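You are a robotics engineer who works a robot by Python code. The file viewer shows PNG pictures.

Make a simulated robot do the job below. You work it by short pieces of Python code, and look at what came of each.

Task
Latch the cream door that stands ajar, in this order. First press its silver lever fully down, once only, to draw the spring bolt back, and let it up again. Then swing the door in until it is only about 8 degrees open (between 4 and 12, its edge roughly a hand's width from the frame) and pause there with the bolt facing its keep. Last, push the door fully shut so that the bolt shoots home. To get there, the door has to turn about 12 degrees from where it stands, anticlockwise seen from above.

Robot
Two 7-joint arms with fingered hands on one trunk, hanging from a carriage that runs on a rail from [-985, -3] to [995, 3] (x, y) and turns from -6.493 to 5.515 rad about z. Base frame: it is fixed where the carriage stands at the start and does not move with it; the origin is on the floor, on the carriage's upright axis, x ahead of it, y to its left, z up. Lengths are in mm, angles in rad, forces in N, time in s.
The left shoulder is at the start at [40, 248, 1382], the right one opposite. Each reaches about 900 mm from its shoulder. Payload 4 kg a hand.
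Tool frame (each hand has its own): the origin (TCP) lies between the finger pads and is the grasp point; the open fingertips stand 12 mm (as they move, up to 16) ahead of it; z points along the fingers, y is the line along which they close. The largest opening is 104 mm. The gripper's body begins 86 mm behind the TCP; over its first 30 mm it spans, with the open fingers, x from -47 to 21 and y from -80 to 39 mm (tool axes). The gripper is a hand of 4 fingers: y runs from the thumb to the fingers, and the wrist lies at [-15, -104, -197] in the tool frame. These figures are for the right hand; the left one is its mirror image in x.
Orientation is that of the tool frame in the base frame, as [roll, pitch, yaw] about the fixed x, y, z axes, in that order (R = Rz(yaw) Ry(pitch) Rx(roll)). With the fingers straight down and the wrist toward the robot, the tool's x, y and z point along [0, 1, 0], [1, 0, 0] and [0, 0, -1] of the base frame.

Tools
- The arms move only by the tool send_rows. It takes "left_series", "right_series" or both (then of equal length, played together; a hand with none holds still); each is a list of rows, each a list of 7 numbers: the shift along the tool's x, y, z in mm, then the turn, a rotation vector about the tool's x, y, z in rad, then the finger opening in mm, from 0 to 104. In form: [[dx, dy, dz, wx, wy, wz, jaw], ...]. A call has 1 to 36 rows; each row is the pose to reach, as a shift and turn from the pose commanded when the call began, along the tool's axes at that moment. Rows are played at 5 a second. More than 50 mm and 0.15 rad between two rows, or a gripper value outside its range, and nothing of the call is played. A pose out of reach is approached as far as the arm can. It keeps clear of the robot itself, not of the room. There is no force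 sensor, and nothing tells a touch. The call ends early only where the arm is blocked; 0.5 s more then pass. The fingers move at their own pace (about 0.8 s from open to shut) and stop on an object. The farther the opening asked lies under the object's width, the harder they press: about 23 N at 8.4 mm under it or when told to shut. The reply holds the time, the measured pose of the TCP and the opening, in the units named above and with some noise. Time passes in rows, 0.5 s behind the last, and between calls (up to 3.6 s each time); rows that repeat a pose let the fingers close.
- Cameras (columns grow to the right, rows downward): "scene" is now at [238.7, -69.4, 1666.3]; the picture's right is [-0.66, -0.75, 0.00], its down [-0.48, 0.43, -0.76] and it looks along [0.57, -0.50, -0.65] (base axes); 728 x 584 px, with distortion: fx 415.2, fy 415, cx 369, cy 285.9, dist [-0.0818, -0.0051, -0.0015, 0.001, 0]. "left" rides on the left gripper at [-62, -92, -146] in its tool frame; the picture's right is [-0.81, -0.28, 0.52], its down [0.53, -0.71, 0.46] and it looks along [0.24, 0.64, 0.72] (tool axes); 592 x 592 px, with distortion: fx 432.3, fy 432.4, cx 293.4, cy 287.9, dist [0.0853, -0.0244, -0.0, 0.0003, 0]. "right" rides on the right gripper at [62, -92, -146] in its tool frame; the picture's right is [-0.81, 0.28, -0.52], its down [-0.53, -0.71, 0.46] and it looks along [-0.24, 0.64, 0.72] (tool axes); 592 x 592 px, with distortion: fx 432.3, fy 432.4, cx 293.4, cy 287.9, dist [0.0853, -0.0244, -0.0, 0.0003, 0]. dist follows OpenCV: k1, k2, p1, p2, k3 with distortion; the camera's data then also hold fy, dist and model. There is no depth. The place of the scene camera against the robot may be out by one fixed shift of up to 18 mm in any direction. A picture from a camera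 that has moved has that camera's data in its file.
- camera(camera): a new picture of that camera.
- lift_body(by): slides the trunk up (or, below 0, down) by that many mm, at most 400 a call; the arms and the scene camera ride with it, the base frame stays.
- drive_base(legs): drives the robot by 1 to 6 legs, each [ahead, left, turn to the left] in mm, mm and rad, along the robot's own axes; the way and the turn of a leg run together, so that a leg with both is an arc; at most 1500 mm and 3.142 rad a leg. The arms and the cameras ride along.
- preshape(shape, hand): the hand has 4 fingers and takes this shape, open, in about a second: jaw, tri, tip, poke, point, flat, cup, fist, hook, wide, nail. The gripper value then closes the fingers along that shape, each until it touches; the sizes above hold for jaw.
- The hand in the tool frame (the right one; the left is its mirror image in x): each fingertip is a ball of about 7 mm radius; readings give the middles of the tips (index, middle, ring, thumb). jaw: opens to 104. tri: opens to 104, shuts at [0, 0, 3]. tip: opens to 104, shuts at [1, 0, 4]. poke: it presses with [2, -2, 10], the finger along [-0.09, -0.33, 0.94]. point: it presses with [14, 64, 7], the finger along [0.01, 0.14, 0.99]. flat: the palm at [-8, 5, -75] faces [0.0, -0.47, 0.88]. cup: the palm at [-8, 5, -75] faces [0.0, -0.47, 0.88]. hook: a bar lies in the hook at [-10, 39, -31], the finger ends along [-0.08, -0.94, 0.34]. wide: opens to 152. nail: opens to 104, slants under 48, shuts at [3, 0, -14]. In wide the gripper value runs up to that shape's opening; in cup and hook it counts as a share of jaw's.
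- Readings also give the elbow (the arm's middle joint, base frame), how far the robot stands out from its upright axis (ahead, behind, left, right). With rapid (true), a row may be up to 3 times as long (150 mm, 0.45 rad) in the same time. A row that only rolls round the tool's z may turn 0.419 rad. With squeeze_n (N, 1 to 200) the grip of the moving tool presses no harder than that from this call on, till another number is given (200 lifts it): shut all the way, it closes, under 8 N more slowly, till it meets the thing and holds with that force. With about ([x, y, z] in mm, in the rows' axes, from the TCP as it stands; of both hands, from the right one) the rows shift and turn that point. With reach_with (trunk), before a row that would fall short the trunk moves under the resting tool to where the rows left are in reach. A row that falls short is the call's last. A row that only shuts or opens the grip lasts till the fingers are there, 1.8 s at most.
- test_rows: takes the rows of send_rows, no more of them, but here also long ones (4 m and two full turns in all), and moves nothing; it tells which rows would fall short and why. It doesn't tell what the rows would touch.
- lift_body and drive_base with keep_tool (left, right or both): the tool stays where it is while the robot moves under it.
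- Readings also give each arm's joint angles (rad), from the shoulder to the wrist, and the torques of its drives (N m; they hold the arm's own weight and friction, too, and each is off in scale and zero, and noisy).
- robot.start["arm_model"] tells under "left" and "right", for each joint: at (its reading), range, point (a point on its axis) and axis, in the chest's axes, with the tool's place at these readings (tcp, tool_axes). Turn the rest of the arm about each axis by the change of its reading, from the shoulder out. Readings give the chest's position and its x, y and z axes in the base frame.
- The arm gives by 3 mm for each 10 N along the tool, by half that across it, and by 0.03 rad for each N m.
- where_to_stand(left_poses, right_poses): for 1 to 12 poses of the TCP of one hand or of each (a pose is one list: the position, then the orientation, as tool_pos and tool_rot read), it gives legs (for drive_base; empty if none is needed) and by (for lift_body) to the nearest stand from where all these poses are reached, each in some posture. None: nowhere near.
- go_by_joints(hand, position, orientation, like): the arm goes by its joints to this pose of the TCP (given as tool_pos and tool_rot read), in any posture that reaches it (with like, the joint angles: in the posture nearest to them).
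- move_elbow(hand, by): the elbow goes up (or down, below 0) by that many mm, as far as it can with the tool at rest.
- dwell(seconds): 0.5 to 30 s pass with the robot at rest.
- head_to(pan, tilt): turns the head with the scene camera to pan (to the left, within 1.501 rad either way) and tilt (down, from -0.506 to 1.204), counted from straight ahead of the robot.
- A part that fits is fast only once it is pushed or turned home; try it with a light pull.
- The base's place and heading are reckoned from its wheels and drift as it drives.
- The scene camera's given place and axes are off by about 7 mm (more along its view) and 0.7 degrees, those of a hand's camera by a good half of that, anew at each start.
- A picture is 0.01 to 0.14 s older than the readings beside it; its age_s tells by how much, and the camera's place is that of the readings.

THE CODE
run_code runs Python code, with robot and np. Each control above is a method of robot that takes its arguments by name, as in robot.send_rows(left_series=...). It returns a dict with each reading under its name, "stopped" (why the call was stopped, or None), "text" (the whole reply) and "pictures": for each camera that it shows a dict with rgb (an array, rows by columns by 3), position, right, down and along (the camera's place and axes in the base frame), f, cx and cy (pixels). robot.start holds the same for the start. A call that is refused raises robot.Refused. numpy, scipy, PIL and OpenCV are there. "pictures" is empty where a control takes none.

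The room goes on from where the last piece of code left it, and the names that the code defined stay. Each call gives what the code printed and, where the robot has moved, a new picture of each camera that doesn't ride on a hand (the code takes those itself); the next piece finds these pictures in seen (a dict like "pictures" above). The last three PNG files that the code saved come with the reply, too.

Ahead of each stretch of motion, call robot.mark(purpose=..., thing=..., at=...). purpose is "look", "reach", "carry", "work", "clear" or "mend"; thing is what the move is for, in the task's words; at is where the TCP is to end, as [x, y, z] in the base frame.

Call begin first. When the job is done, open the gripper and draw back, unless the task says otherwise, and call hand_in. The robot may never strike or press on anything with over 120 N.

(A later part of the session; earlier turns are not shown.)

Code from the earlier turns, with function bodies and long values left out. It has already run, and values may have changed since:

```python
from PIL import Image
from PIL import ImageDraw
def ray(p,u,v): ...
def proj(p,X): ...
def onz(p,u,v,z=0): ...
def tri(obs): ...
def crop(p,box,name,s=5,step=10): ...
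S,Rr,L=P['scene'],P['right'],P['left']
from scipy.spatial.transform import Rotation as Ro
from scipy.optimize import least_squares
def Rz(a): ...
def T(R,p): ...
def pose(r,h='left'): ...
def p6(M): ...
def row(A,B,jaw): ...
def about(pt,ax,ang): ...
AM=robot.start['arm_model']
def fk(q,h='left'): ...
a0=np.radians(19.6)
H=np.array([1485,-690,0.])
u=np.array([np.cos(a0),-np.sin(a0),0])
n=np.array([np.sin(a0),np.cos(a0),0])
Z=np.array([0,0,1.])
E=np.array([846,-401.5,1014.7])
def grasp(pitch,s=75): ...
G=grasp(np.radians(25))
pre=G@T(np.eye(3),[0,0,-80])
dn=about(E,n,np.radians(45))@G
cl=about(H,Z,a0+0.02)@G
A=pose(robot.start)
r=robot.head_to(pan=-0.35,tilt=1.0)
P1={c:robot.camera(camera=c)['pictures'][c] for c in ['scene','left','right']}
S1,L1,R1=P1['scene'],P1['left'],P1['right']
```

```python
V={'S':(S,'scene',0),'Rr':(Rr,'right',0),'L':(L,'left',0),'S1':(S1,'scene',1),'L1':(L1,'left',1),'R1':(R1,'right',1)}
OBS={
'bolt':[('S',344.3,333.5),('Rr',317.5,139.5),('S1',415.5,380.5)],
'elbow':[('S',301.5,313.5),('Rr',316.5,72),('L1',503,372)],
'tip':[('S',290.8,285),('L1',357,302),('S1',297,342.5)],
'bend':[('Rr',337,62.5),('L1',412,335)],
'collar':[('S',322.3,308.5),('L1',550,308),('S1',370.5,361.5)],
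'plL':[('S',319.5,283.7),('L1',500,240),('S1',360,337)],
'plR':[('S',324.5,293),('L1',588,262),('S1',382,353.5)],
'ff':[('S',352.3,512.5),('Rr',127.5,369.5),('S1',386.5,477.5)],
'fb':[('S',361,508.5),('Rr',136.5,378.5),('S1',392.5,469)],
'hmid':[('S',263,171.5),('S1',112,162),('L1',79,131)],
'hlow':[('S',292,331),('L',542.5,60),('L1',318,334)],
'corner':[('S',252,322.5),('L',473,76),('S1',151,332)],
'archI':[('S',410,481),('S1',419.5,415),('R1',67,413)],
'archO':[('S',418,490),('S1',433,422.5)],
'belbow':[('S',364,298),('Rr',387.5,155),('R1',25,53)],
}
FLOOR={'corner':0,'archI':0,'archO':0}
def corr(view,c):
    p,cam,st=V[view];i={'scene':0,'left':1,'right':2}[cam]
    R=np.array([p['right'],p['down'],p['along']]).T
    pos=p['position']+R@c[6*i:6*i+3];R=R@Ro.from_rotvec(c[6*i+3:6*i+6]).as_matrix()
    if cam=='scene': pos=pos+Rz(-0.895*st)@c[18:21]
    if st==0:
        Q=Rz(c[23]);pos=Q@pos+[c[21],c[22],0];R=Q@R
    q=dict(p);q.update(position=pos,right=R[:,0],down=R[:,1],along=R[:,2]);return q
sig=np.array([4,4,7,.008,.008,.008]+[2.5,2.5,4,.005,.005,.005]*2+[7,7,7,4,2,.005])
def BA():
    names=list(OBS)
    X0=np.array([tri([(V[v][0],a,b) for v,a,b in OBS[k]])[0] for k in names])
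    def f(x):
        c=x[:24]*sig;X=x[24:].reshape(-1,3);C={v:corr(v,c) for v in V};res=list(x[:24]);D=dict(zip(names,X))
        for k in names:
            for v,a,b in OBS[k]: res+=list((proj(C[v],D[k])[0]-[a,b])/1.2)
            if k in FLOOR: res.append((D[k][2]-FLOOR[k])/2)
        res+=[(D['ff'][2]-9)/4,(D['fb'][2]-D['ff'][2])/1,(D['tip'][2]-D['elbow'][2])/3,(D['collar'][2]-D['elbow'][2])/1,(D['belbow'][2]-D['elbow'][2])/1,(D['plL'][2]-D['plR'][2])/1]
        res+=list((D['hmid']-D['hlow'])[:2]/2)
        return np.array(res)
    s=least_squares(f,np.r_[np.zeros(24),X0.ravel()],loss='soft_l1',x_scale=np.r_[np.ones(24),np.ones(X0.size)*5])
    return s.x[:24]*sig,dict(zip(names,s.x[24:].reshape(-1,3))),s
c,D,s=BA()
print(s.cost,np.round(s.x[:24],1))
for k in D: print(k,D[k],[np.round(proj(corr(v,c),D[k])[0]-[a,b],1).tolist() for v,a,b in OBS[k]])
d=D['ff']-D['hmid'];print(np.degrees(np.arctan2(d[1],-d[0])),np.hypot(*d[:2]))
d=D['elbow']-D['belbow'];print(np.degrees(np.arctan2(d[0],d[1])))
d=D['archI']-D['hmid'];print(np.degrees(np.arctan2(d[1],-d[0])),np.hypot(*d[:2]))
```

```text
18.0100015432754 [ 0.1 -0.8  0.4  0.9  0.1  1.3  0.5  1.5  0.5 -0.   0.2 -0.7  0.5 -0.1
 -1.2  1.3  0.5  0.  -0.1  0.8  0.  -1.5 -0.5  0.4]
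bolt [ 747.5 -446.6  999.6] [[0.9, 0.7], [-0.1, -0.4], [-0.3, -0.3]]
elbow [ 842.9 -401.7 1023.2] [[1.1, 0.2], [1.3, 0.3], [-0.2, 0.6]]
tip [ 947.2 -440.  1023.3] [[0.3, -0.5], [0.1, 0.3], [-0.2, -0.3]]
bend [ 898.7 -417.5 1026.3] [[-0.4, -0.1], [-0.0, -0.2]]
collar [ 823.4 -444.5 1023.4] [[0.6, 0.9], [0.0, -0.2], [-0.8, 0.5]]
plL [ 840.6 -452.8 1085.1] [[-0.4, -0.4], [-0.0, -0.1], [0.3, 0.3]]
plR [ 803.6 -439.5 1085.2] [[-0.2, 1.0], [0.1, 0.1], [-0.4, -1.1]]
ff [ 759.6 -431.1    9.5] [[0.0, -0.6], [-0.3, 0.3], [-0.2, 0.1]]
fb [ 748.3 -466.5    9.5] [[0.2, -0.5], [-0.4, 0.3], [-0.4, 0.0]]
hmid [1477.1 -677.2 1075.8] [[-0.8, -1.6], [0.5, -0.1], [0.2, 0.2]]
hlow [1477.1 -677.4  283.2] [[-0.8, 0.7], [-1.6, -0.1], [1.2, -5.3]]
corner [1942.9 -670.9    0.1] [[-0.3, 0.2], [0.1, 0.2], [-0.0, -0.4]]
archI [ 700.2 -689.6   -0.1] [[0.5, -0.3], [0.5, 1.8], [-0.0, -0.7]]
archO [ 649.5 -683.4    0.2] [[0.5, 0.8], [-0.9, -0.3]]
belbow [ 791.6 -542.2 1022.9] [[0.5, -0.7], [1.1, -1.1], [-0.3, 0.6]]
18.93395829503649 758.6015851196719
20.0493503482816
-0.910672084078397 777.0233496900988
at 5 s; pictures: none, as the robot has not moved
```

```python
a0=np.radians(19.4);H=np.array([1477,-677,0.])
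u=np.array([np.cos(a0),-np.sin(a0),0]);n=np.array([np.sin(a0),np.cos(a0),0])
SP=D['collar']+n*48.5;print(SP,[( k,round((D[k]-SP)@u,1),round((D[k]-SP)@n,1)) for k in D])
def grasp(pitch,s=73,deep=4):
    z=-n*np.cos(pitch)-Z*np.sin(pitch);y=-n*np.sin(pitch)+Z*np.cos(pitch)
    return T(np.array([np.cross(y,z),y,z]).T,SP+u*s+z*deep)
def interp(A,B,f):
    w=Ro.from_matrix(A[:3,:3].T@B[:3,:3]).as_rotvec()
    return T(A[:3,:3]@Ro.from_rotvec(w*f).as_matrix(),A[:3,3]*(1-f)+B[:3,3]*f)
def ease(N,k=0.6):
    t=np.arange(1,N+1)/N;return (1-k)*t+k*(3*t**2-2*t**3)
G=grasp(np.radians(28));pre=G@T(np.eye(3),[0,0,-65])
A=pose(r)
path=[]
for f in ease(14):
    M=interp(A,pre,f);M[:3,3]+=n*20*np.sin(np.pi*f);path.append((M,104-(104-52)*f))
for M,j in path:
    tips=np.array([[-6,j/2+7,4,1],[28,j/2+8,0,1],[0,-j/2-8,3,1],[-62,-92,-146,1]])@M.T
    print(M[:3,3],'n,z rel. lever',[(round((t[:3]-SP)@n),round(t[2]-SP[2])) for t in tips])
rows=[row(A,M,j) for M,j in path]
later=[G]+[about(SP,n,np.radians(x))@G for x in (15,30,45,55,30,0)]+[about(H,Z,np.radians(x))@G for x in (4,8,12,16,19,21,22)]
print(robot.test_rows(left_series=rows+[row(A,M,10) for M in later])['text'])
```

```text
[ 839.5 -398.7 1023.4] [('bolt', np.float64(-70.9), np.float64(-75.8)), ('elbow', np.float64(4.1), np.float64(-1.7)), ('tip', np.float64(115.3), np.float64(-3.1)), ('bend', np.float64(62.0), np.float64(1.9)), ('collar', np.float64(0.0), np.float64(-48.5)), ('plL', np.float64(18.9), np.float64(-50.7)), ('plR', np.float64(-20.3), np.float64(-50.4)), ('ff', np.float64(-64.7), np.float64(-57.1)), ('fb', np.float64(-63.6), np.float64(-94.2)), ('hmid', np.float64(693.9), np.float64(-50.9)), ('hlow', np.float64(693.9), np.float64(-51.0)), ('corner', np.float64(1131.1), np.float64(109.8)), ('archI', np.float64(-34.8),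 np.float64(-320.6)), ('archO', np.float64(-84.7), np.float64(-331.7)), ('belbow', np.float64(2.5), np.float64(-151.3))]
[ 898.2 -354.8 1147.3] n,z rel. lever [(24, 122), (52, 126), (93, 119), (66, 268)]
[ 900.9 -352.5 1142.1] n,z rel. lever [(25, 120), (52, 123), (98, 110), (82, 258)]
[ 904.1 -350.  1135.5] n,z rel. lever [(28, 117), (54, 119), (102, 100), (101, 246)]
[ 907.7 -347.5 1127.9] n,z rel. lever [(31, 114), (55, 115), (106, 89), (123, 230)]
[ 911.4 -345.6 1119.5] n,z rel. lever [(34, 110), (56, 110), (109, 76), (146, 211)]
[ 914.9 -344.8 1110.7] n,z rel. lever [(36, 105), (57, 104), (110, 64), (167, 188)]
[ 917.9 -345.4 1101.5] n,z rel. lever [(39, 99), (56, 98), (108, 52), (186, 164)]
[ 920.4 -347.7 1092.4] n,z rel. lever [(40, 93), (55, 92), (104, 40), (202, 138)]
[ 922.3 -351.3 1083.5] n,z rel. lever [(40, 86), (52, 85), (99, 29), (213, 112)]
[ 923.7 -355.9 1075.1] n,z rel. lever [(39, 79), (49, 79), (92, 20), (221, 87)]
[ 924.7 -360.8 1067.5] n,z rel. lever [(38, 72), (46, 72), (84, 12), (225, 64)]
[ 925.4 -365.5 1061. ] n,z rel. lever [(37, 65), (43, 67), (77, 6), (227, 43)]
[ 925.9 -369.4 1055.7] n,z rel. lever [(36, 60), (40, 62), (71, 1), (227, 27)]
[ 926.3 -372.2 1052. ] n,z rel. lever [(35, 56), (38, 59), (67, -3), (226, 16)]
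every row is in reach
left fingertips at the last pose, as now bent (base frame): [[850.0, -689.0, 1070.0], [867.0, -689.0, 1070.0], [884.0, -685.0, 1073.0], [854.0, -632.0, 967.0]]
at 5 s; pictures: scene
```

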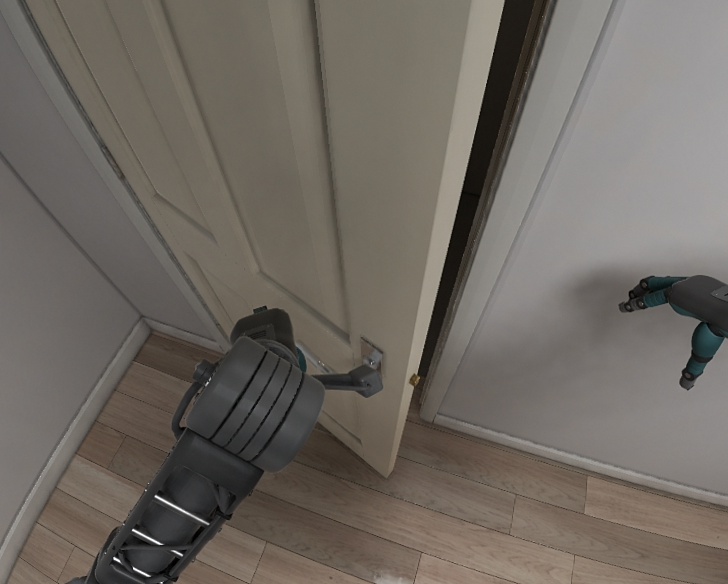

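```python
robot.mark(purpose="reach",thing="silver lever",at=[float(x) for x in pre[:3,3]])
r=robot.send_rows(left_series=rows);print(r['text'])
CMD=pre.copy()
P2={c:robot.camera(camera=c)['pictures'][c] for c in ['scene','left']}
S2,L2=P2['scene'],P2['left']
V['L2']=(L2,'left',1);V['S2']=(S2,'scene',1)
im=Image.fromarray(L2['rgb']).resize((1184,1184),Image.BICUBIC);d=ImageDraw.Draw(im)
for k in ['elbow','tip','bend','collar','plL','plR']:
    x,y=(proj(corr('L2',c),D[k])[0]+.5)*2;d.ellipse([x-3,y-3,x+3,y+3],outline=(255,0,0));print(k,x/2-.5,y/2-.5)
im.save('a.png')
```

```text
t: 8.1
left_tool_pos: [926.4, -372.7, 1051.5]
left_tool_rot: [2.059, -0.001, -0.337]
left_grip_width: 50.9
left_shape: jaw
left_fingertips: [[-6.0, 32.8, 4.0], [11.0, 32.8, 3.7], [27.1, 33.7, -0.4], [-0.2, -33.2, 2.9]]
left_joint angles: [0.234, 0.668, -0.82, 1.754, -0.108, 0.398, 0.738]
left_joint torques: [9.6, 2.79, 4.76, 7.0, 0.2, 0.7, 0.1]
left_elbow: [1021.9, 179.1, 1124.5]
right_tool_pos: [462.2, -532.2, 1158.5]
right_tool_rot: [-3.141, -0.001, 0.678]
right_grip_width: 103.4
right_shape: jaw
right_fingertips: [[5.8, 57.8, 3.7], [-11.2, 58.6, 3.7], [-27.6, 59.1, -0.2], [0.3, -58.7, 2.2]]
right_joint angles: [0.257, 2.522, -0.916, 2.47, 0.515, -0.052, 1.576]
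right_joint torques: [2.83, 8.19, 5.35, -4.21, -0.06, 0.0, 0.11]
right_elbow: [252.0, -280.7, 1629.0]
left joints allow a turn about the tool's z of: [4.014, -1.396]
trunk travel left (down, up): [-584.0, 179.0]
robot x, y, heading: [610.1, -1.3, -0.891]
stands out: [533.0, 94.0, 515.0, 540.0]
chest position: [609.0, 2.7, 1381.2]
chest axes: [[0.6285, -0.7778, 0.0], [0.7778, 0.6285, 0.0], [0.0, 0.0, 1.0]]
head pan, tilt: [-0.351, 1.002]
elbow 474.56754076162645 331.8445359737729
tip 286.2690284638074 435.00285228723203
bend 365.4473092927034 384.3030900209747
collar 475.7811364665715 325.90128452498857
plL 389.24158907172335 255.70648085326252
plR 446.5114927164815 219.36682368413778
at 8 s; pictures: scene, a.png
```

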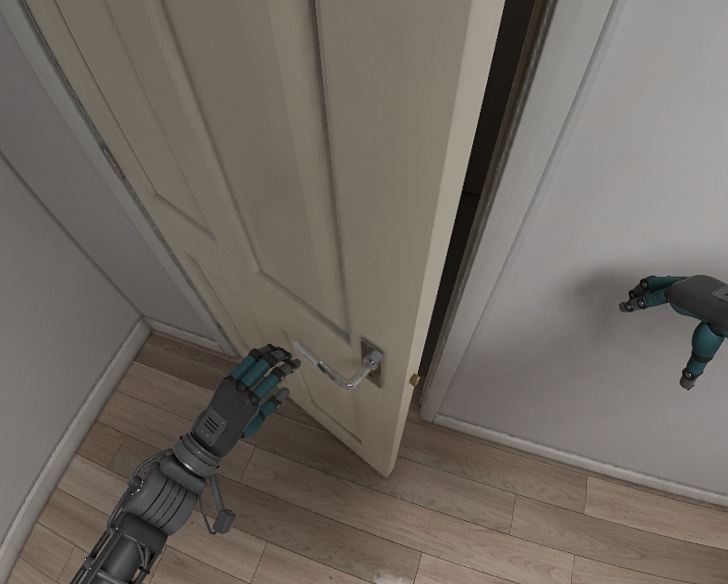

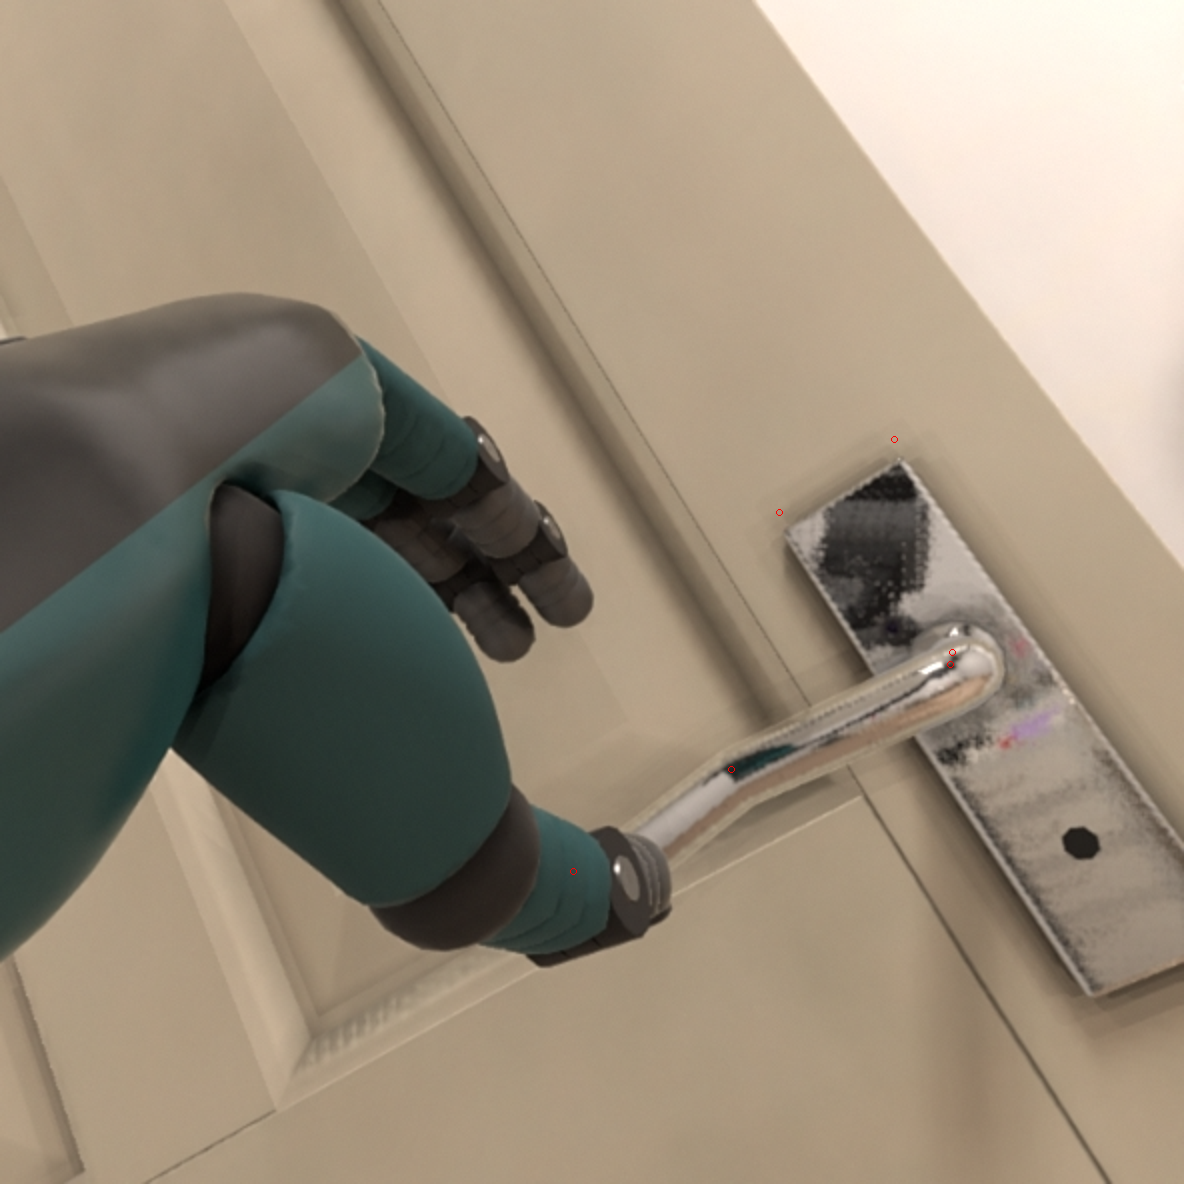

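```python
OBS['plL'].append(('L2',391.3,266));OBS['plR'].append(('L2',450.5,229))
OBS['bend'].append(('L2',366.5,390));OBS['elbow'].append(('L2',477,338.5));OBS['elbow'].append(('S2',348.5,385.5))
M2=pose(r)
tipsW=(np.c_[np.array(r['left_fingertips']),np.ones(4)]@M2.T)[:,:3]
print(proj(L2,tipsW),proj(corr('L2',c),tipsW));print(proj(S2,tipsW),proj(corr('S2',c),tipsW))
crop(L2,(210,230,350,490),'a.png',4,10)
crop(S2,(230,320,430,440),'b.png',6,10)
c,D,s=BA()
print(s.cost,np.round(s.x[:24],1))
for k in D: print(k,D[k],[np.round(proj(corr(v,c),D[k])[0]-[a,b],1).tolist() for v,a,b in OBS[k]])
print(proj(corr('L2',c),tipsW));print(proj(corr('S2',c),tipsW))
```

```text
[[288.4 306.5]
 [259.5 324.7]
 [227.8 337.1]
 [321.9 445.4]] [[285.4 298.7]
 [256.1 317.1]
 [224.1 329.5]
 [318.  437. ]]
[[294.1 358. ]
 [285.5 351.4]
 [275.8 345.9]
 [283.  385.5]] [[297.6 362.7]
 [288.9 356.1]
 [279.1 350.7]
 [286.5 390.4]]
20.076026534160803 [ 0.  -0.8  0.5  1.   0.2  1.2  0.3  1.7  0.8  0.1  0.3 -0.7  0.4 -0.
 -0.7  1.2  0.6 -0.1  0.   0.9 -0.1 -2.  -0.7  0.5]
bolt [ 748.4 -447.9  997.1] [[0.8, 0.6], [0.1, -0.3], [-0.3, -0.0]]
elbow [ 844.4 -402.1 1020.3] [[0.7, 0.3], [0.9, 0.4], [-0.4, 0.8], [0.2, -0.1], [0.2, -2.0]]
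tip [ 949.3 -441.1 1020.4] [[0.1, -0.6], [0.4, 0.2], [-0.7, -0.1]]
bend [ 900.2 -418.1 1023.9] [[-0.5, -0.2], [0.1, -0.2], [-0.1, 0.0]]
collar [ 824.6 -445.5 1020.4] [[0.5, 0.9], [0.0, -0.4], [-0.9, 0.9]]
plL [ 842.8 -456.  1079.3] [[0.1, 0.1], [-0.1, -0.1], [0.1, 0.2], [-0.0, -0.1]]
plR [ 804.8 -442.2 1079.5] [[0.4, 1.7], [0.2, 0.3], [-0.3, -0.8], [-0.4, 0.0]]
ff [ 758.7 -432.7    9. ] [[-0.1, -0.7], [-0.2, 0.2], [0.0, 0.3]]
fb [ 747.4 -468.1    9. ] [[0.1, -0.6], [-0.4, 0.2], [-0.2, 0.2]]
hmid [1476.3 -676.8 1075.5] [[-0.9, -1.8], [0.5, -0.2], [0.3, 0.2]]
hlow [1476.2 -677.   282.8] [[-1.0, 0.6], [-1.9, -0.1], [1.5, -5.0]]
corner [1940.9 -671.2    0.1] [[-0.4, 0.2], [0.2, 0.2], [-0.0, -0.3]]
archI [ 699.5 -691.    -0.1] [[0.4, -0.4], [0.6, 1.9], [-0.0, -0.7]]
archO [ 648.8 -685.1    0.1] [[0.4, 0.6], [-0.7, -0.2]]
belbow [ 793.2 -543.9 1020. ] [[0.3, -0.8], [1.1, -0.9], [-0.3, 0.6]]
[[286.3 298. ]
 [256.9 316.5]
 [224.6 329. ]
 [319.5 437. ]]
[[297.8 363.2]
 [289.  356.6]
 [279.2 351.2]
 [286.6 390.9]]
at 8 s; pictures: a.png, b.png
```

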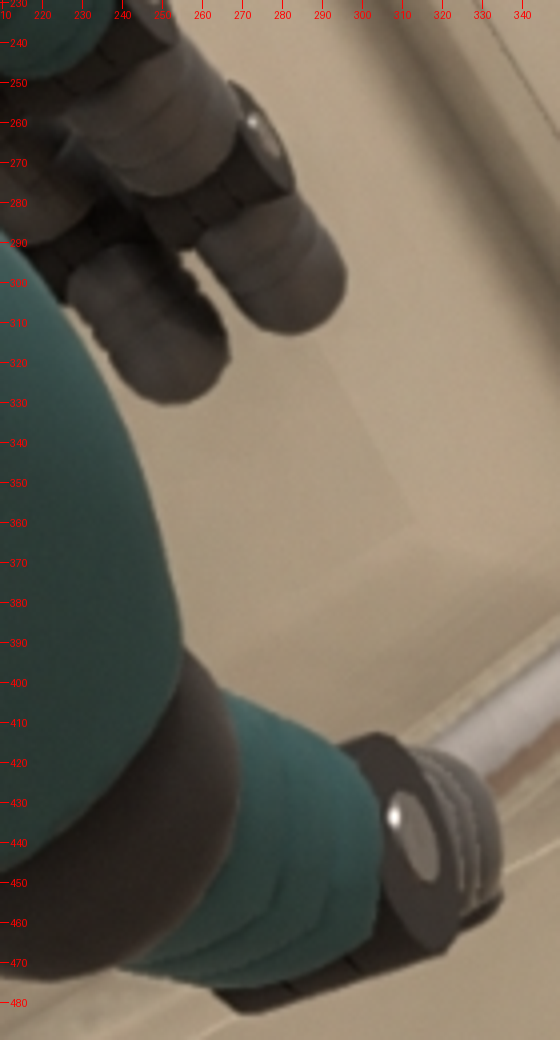

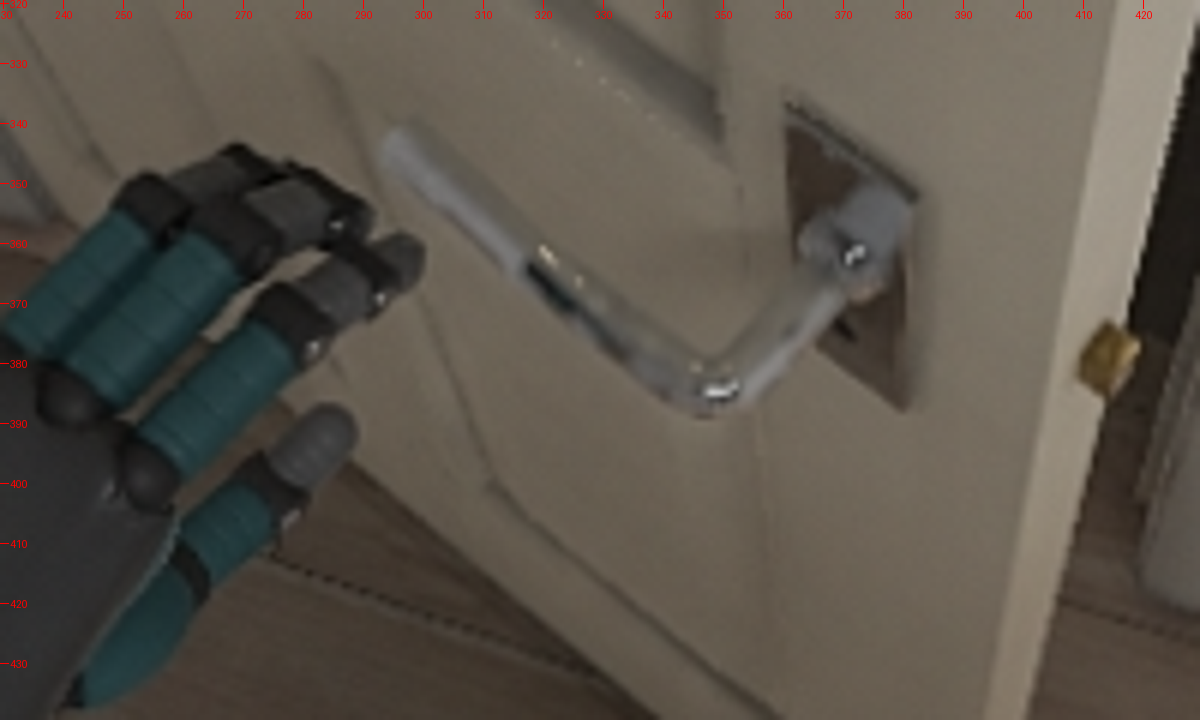

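```python
SP=D['collar']+n*48.5;H=np.array([1476.3,-677,0.])
G=grasp(np.radians(28),73,5);G[:3,3]+=n*1+Z*2
print(SP,G[:3,3])
rows=[row(CMD,interp(CMD,G,f),j) for f,j in zip(ease(5),[52,50,46,42,38])]+[row(CMD,G,0)]
robot.mark(purpose="reach",thing="silver lever",at=[float(x) for x in G[:3,3]])
r=robot.send_rows(left_series=rows);CMD=G.copy()
def brief(r):
    for k in ['t','stopped','left_tool_pos','left_tool_rot','left_grip_width','left_fingertips','left_joint angles','left_joint torques','left_elbow','chest position']: print(k,r[k])
    Dd=np.linalg.inv(CMD)@pose(r);print('lag in tool axes',Dd[:3,3],np.round(Ro.from_matrix(Dd[:3,:3]).as_rotvec(),3).tolist(),'base',pose(r)[:3,3]-CMD[:3,3])
brief(r);rG=r
def snap(tag=''):
    p={c:robot.camera(camera=c)['pictures'][c] for c in ['scene','left']}
    crop(p['scene'],(250,300,450,440),'a.png',6,10)
    Image.fromarray(p['left']['rgb']).resize((888,888),Image.BICUBIC).save('b.png')
    return p
P3=snap()
```

```text
[ 840.8 -399.8 1020.4] [ 908.5 -427.3 1020.1]
t 11.1
stopped None
left_tool_pos [907.8, -426.8, 1016.5]
left_tool_rot [2.065, 0.001, -0.336]
left_grip_width 9.7
left_fingertips [[-4.9, 5.4, 2.5], [11.2, 7.2, 2.4], [28.2, 10.8, 0.5], [-0.9, -6.4, 1.4]]
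left_joint angles [0.326, 0.487, -0.887, 1.525, -0.143, 0.431, 0.707]
left_joint torques [13.35, -0.59, 7.29, 9.22, 0.75, 2.06, 0.16]
left_elbow [1001.2, 120.7, 1106.3]
chest position [608.7, 2.5, 1381.1]
lag in tool axes [-0.8 -3.2  1.5] [0.006, 0.002, -0.002] base [-0.7  0.5 -3.6]
at 11 s; pictures: scene, a.png, b.png
```

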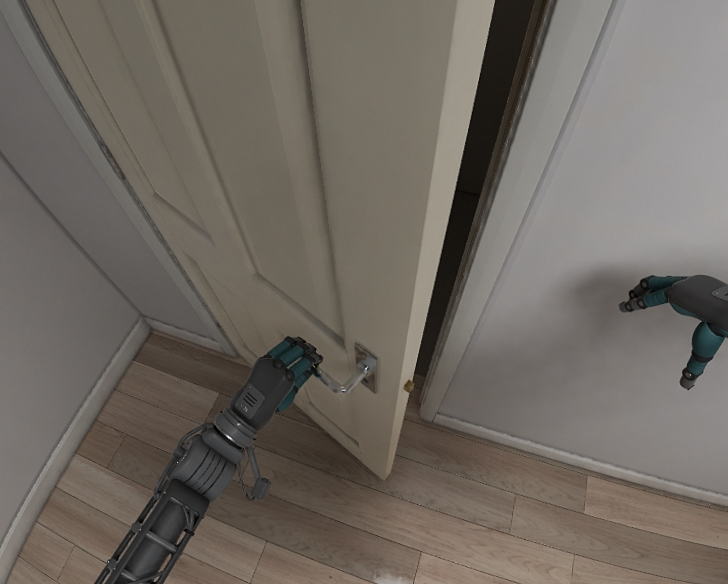

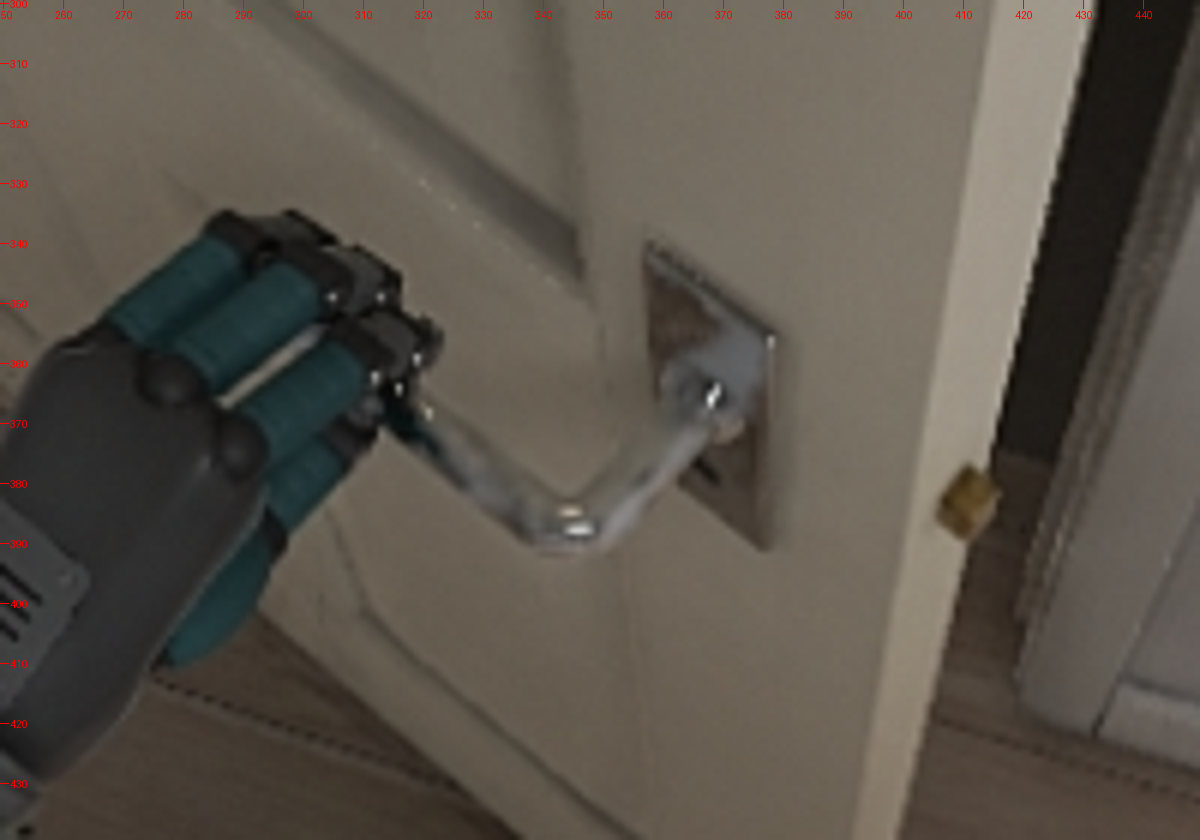

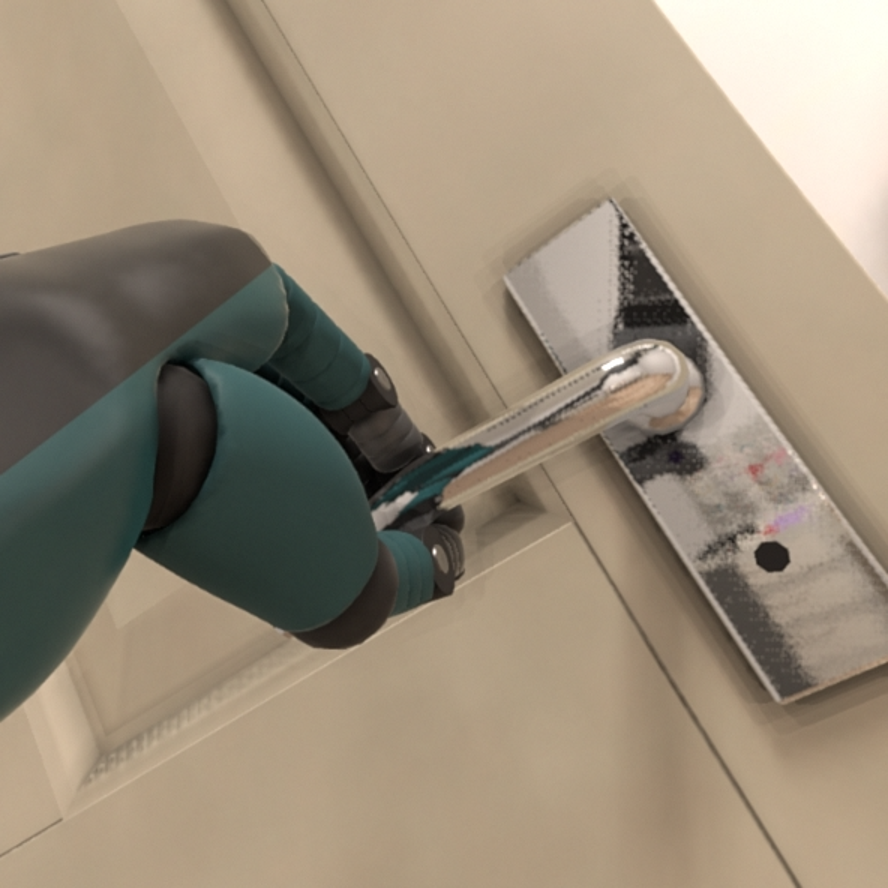

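```python
def cc(p,cam):
    V['_']=(p,cam,1);q=corr('_',c);del V['_'];return q
def doorang(obs):
    def f(x):
        M=about(H,Z,x[0]);return np.concatenate([proj(p,(M@np.r_[D[k],1])[:3])[0]-[a,b] for p,k,a,b in obs])
    s=least_squares(f,[0.]);return s.x[0],np.round(s.fun,1)
S3,L3=cc(P3['scene'],'scene'),cc(P3['left'],'left')
for o in ([(S3,'plL',356.5,340.5),(S3,'plR',378,357),(S3,'bolt',411.5,384),(S3,'collar',367.5,365)],[(L3,'plL',335,183.7),(L3,'plR',407,132.3)]):
    a,e=doorang(o);print(np.degrees(a),e)
dA=np.radians(-0.6)
Md=about(H,Z,dA)
Mt=np.linalg.inv(pose(r))
for k in ['elbow','bend','tip']:
    X=Md@np.r_[D[k],1];print(k,(Mt@X)[:3],proj(L3,X[:3])*1.5,proj(S3,X[:3]))
crop(P3['left'],(200,220,400,440),'a.png',5,10)
```

```text
-0.6400741104704252 [ 0.1 -0.2  0.1 -0.9  0.5  0.1 -1.2  0.5]
-1.3768275222104687 [ 1.9  0.2  2.8 -1.8]
elbow [-67.4  -1.3 -10.2] [[645.5 380.9]] [[345.1 386.4]]
bend [ -9.4   0.7 -14.3] [[437.6 490.2]] [[315.3 365.2]]
tip [44.4  0.5 -7.4] [[297.1 596.2]] [[293.2 344.3]]
at 11 s; pictures: a.png
```

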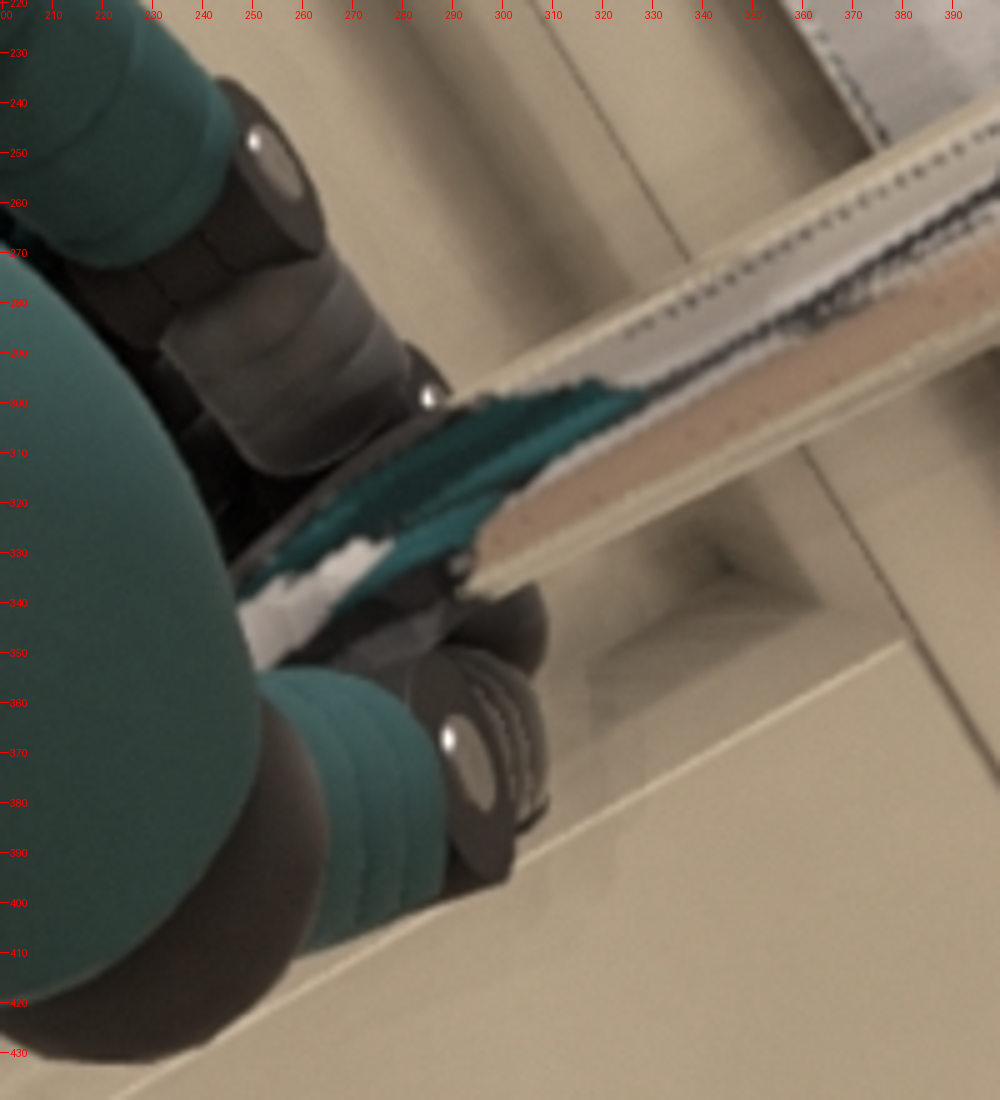

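```python
dA=np.radians(-0.65);Md=about(H,Z,dA)
SP1=(Md@np.r_[SP,1])[:3];n1=Md[:3,:3]@n;u1=Md[:3,:3]@u
G1=G.copy();G1[:3,3]-=Z*2.5
def lev(deg): return about(SP1,n1,np.radians(deg))@G1
rows=[row(CMD,lev(32*f),0) for f in ease(7)]
robot.mark(purpose="work",thing="silver lever",at=[float(x) for x in lev(32)[:3,3]])
r=robot.send_rows(left_series=rows);CMD=lev(32)
brief(r);P4=snap()
```

```text
t 13.1
stopped None
left_tool_pos [897.6, -422.0, 979.7]
left_tool_rot [2.07, 0.556, -0.338]
left_grip_width 0.0
left_fingertips [[-5.8, 7.6, 3.7], [11.6, -1.0, 1.8], [26.7, 6.5, -0.9], [-0.4, 2.5, -0.6]]
left_joint angles [0.311, 0.442, -0.93, 1.405, 0.07, 0.457, 1.011]
left_joint torques [10.27, 0.25, 3.07, 6.09, 0.05, 0.71, 0.07]
left_elbow [987.6, 114.5, 1095.1]
chest position [609.5, 2.5, 1382.0]
lag in tool axes [ 0.4 -0.2 -1.2] [0.004, 0.0, 0.003] base [0.9 1.  0.1]
at 13 s; pictures: scene, a.png, b.png
```

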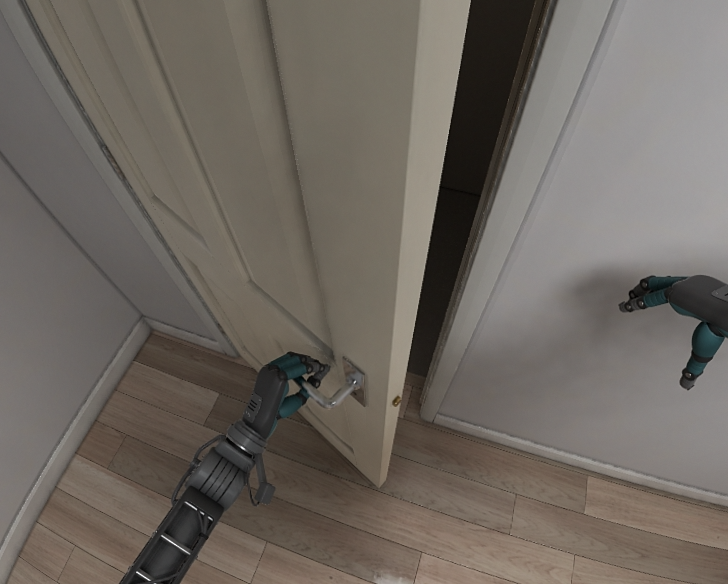

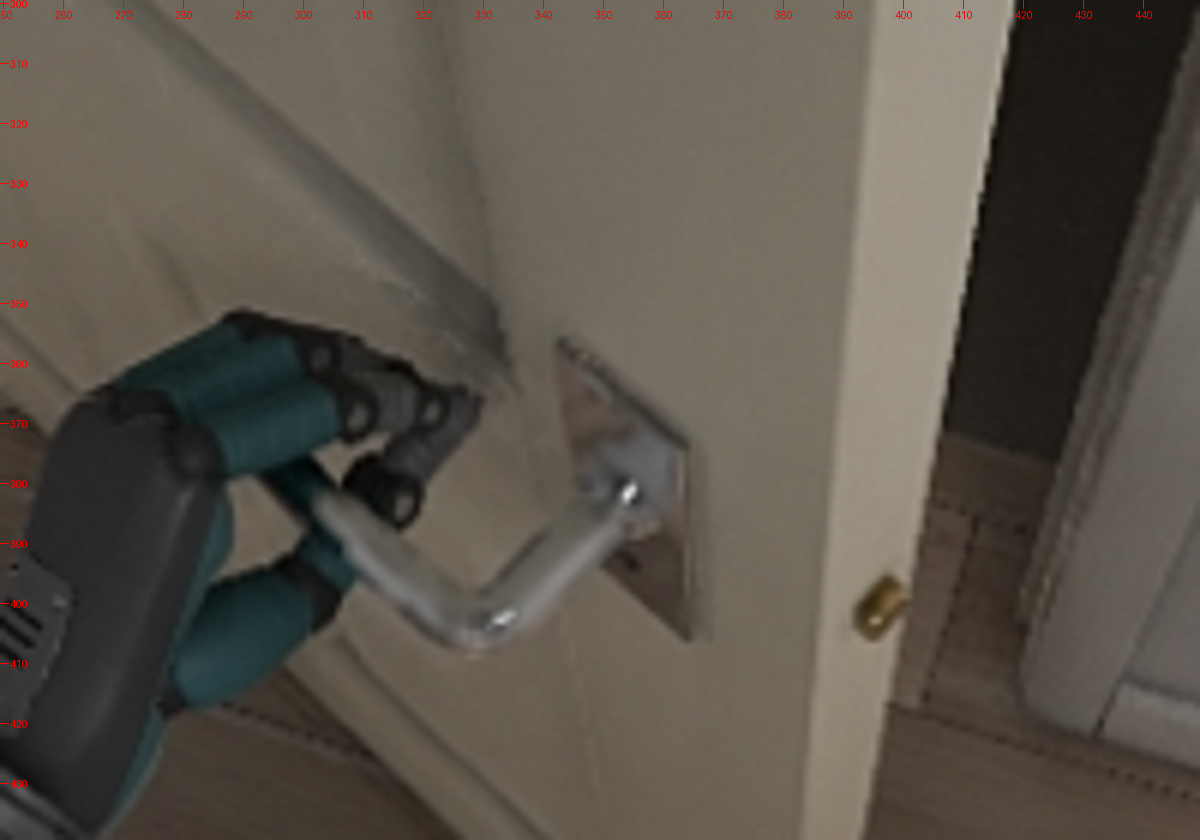

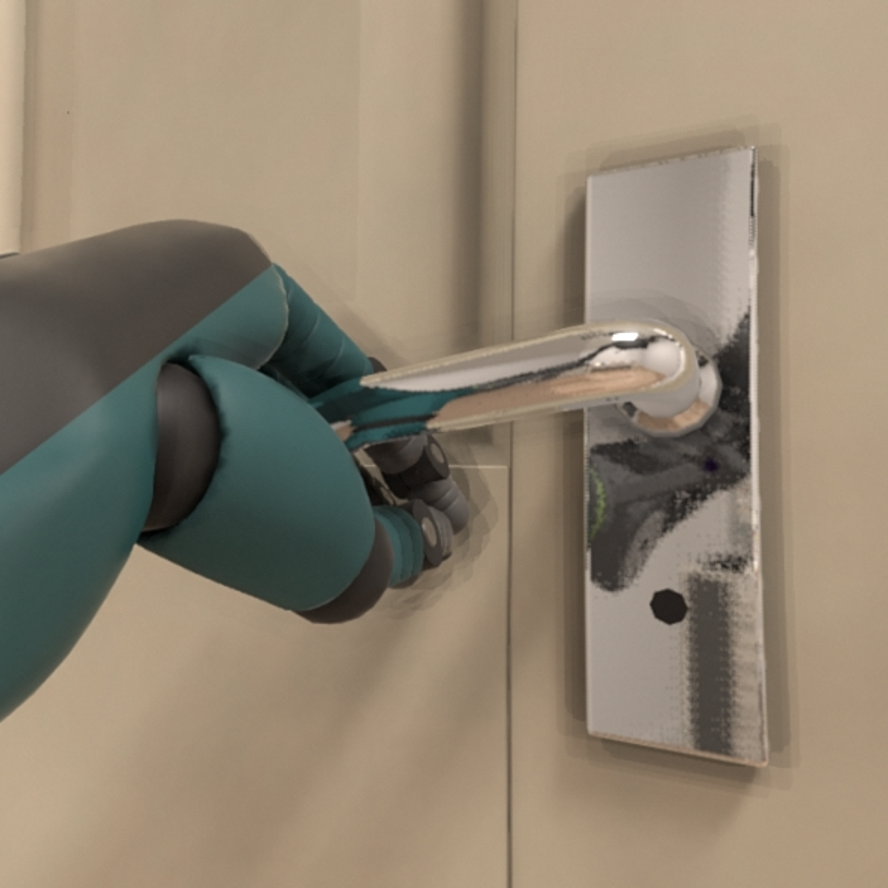

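```python
S4,L4=cc(P4['scene'],'scene'),cc(P4['left'],'left')
for o in ([(S4,'plL',342.3,357),(S4,'plR',363.5,374),(S4,'collar',353,381.5)],[(L4,'plL',587/1.5,177/1.5),(L4,'plR',753/1.5,147/1.5)]):
    a,e=doorang(o);print(np.degrees(a),e)
def doorpt(X,dA,lv=0):
    M=about(H,Z,np.radians(dA))@about(SP,n,np.radians(lv));return (M@np.r_[X,1])[:3]
def overlay(p,dA,lvs,name,s=2):
    im=Image.fromarray(p['rgb']).resize((p['rgb'].shape[1]*s,p['rgb'].shape[0]*s),Image.BICUBIC);d=ImageDraw.Draw(im)
    for lv in lvs:
        pts=(proj(p,[doorpt(D[k],dA,lv) for k in ['collar','elbow','bend','tip']])+.5)*s
        d.line([tuple(x) for x in pts],fill=(255,0,0));d.text(tuple(pts[-1]),str(lv),fill=(255,255,0))
    for k in ['plL','plR']:
        x,y=(proj(p,doorpt(D[k],dA))[0]+.5)*s;d.ellipse([x-3,y-3,x+3,y+3],outline=(0,255,0))
    im.save(name)
dA=-3.3
overlay(L4,dA,[0,10,20,30,40],'a.png')
Mt=np.linalg.inv(pose(r))
for lv in (15,20,25):
    print(lv,[(k,(Mt@np.r_[doorpt(D[k],dA,lv),1])[:3]) for k in ['elbow','bend','tip']])
nn=Rz(np.radians(dA))@n
tw=(np.c_[np.array(r['left_fingertips']),np.ones(4)]@pose(r).T)[:,:3]
print('tips to door face',(tw-doorpt(D['ff'],dA))@nn,(tw-doorpt(D['plL'],dA))@nn)
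```

```text
-3.411715948297794 [ 0.2 -0.5 -0.3  0.  -0.3  0. ]
-3.7577557153020247 [ 1.6  0.5  4.4 -0.2]
15 [('elbow', array([-65.8, -14.5, -38.3])), ('bend', array([-11.3,   3.3, -48.2])), ('tip', array([ 41. ,  17.9, -46.7]))]
20 [('elbow', array([-65.8, -14.8, -38.2])), ('bend', array([ -9.7,  -1.3, -45.8])), ('tip', array([ 43.5,   9.2, -42.1]))]
25 [('elbow', array([-65.7, -15.2, -38. ])), ('bend', array([ -8.5,  -6. , -43.3])), ('tip', array([ 45.1,   0.3, -37.5]))]
tips to door face [12.9 19.3 19.1 19.3] [ 6.8 13.3 13.1 13.2]
at 13 s; pictures: a.png
```

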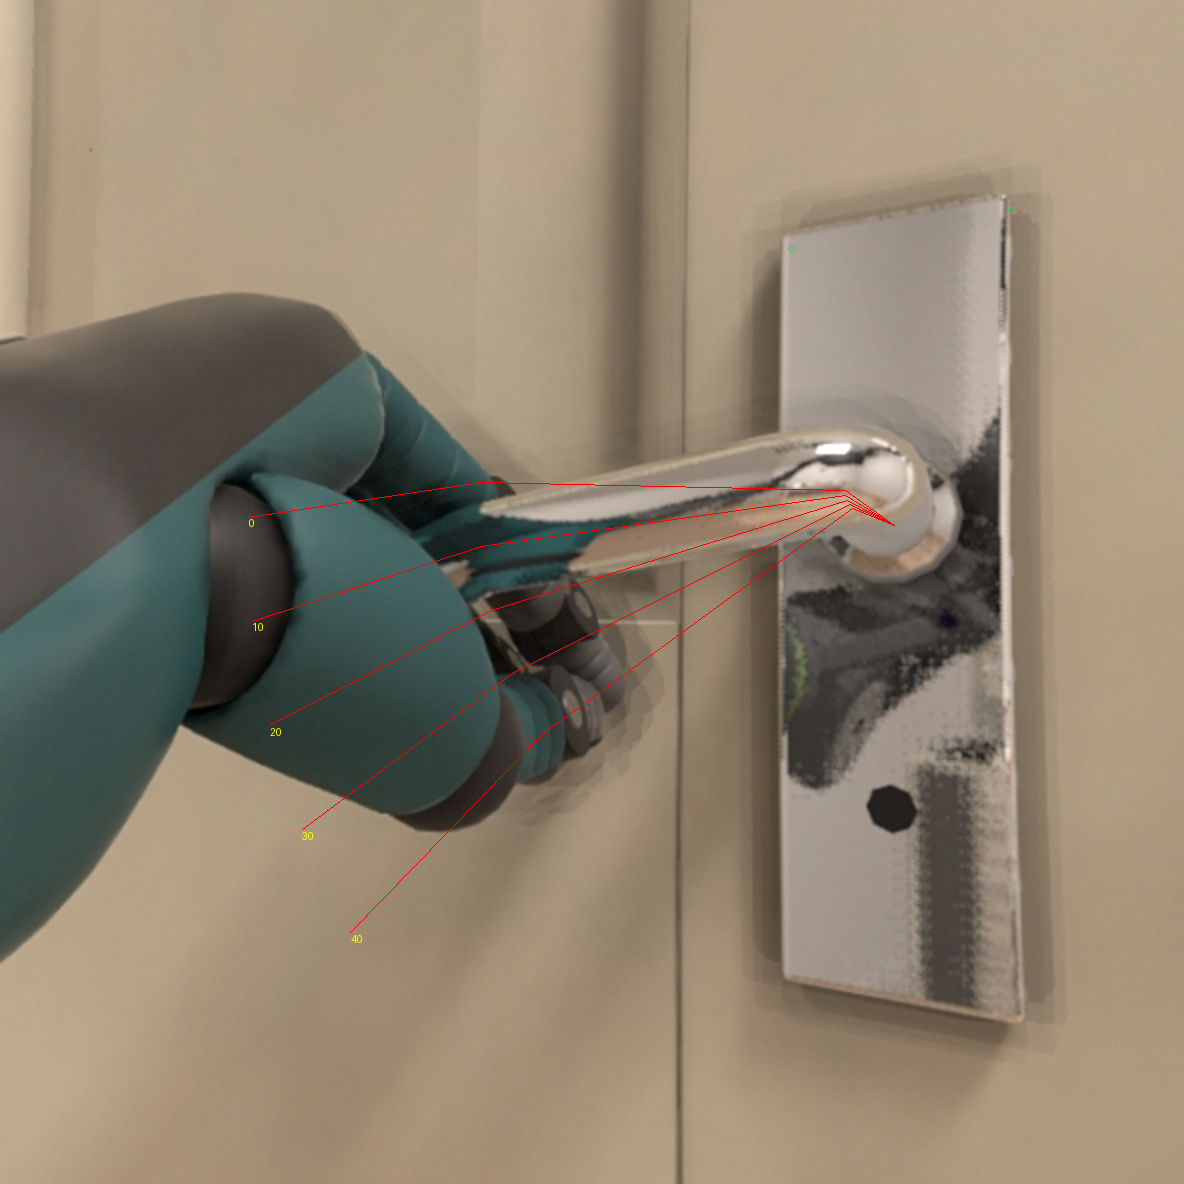

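```python
dA=-3.5
SP2=doorpt(SP,dA);n2=Rz(np.radians(dA))@n
G2=CMD.copy()
def lev2(deg): return about(SP2,n2,np.radians(deg))@G2
rows=[row(CMD,lev2(22*f),0) for f in ease(6)]
robot.mark(purpose="work",thing="silver lever",at=[float(x) for x in lev2(22)[:3,3]])
r4=r
r=robot.send_rows(left_series=rows);CMD=lev2(22)
brief(r);P5=snap()
overlay(cc(P5['left'],'left'),dA,[20,30,40,50],'b.png')
```

```text
t 14.6
stopped None
left_tool_pos [880.1, -415.5, 962.1]
left_tool_rot [2.102, 0.94, -0.317]
left_grip_width 0.0
left_fingertips [[-2.6, 8.8, 3.8], [11.6, -1.0, 1.8], [28.4, 3.8, -1.2], [0.8, 1.6, -1.1]]
left_joint angles [0.302, 0.435, -0.984, 1.384, 0.211, 0.417, 1.237]
left_joint torques [7.91, -1.01, 2.61, 5.94, -0.12, 0.89, 0.06]
left_elbow [983.6, 115.1, 1094.1]
chest position [609.7, 2.4, 1382.0]
lag in tool axes [-0.4  1.6 -1.3] [0.002, -0.004, 0.004] base [ 1.4 -0.2  1.6]
at 15 s; pictures: scene, a.png, b.png
```

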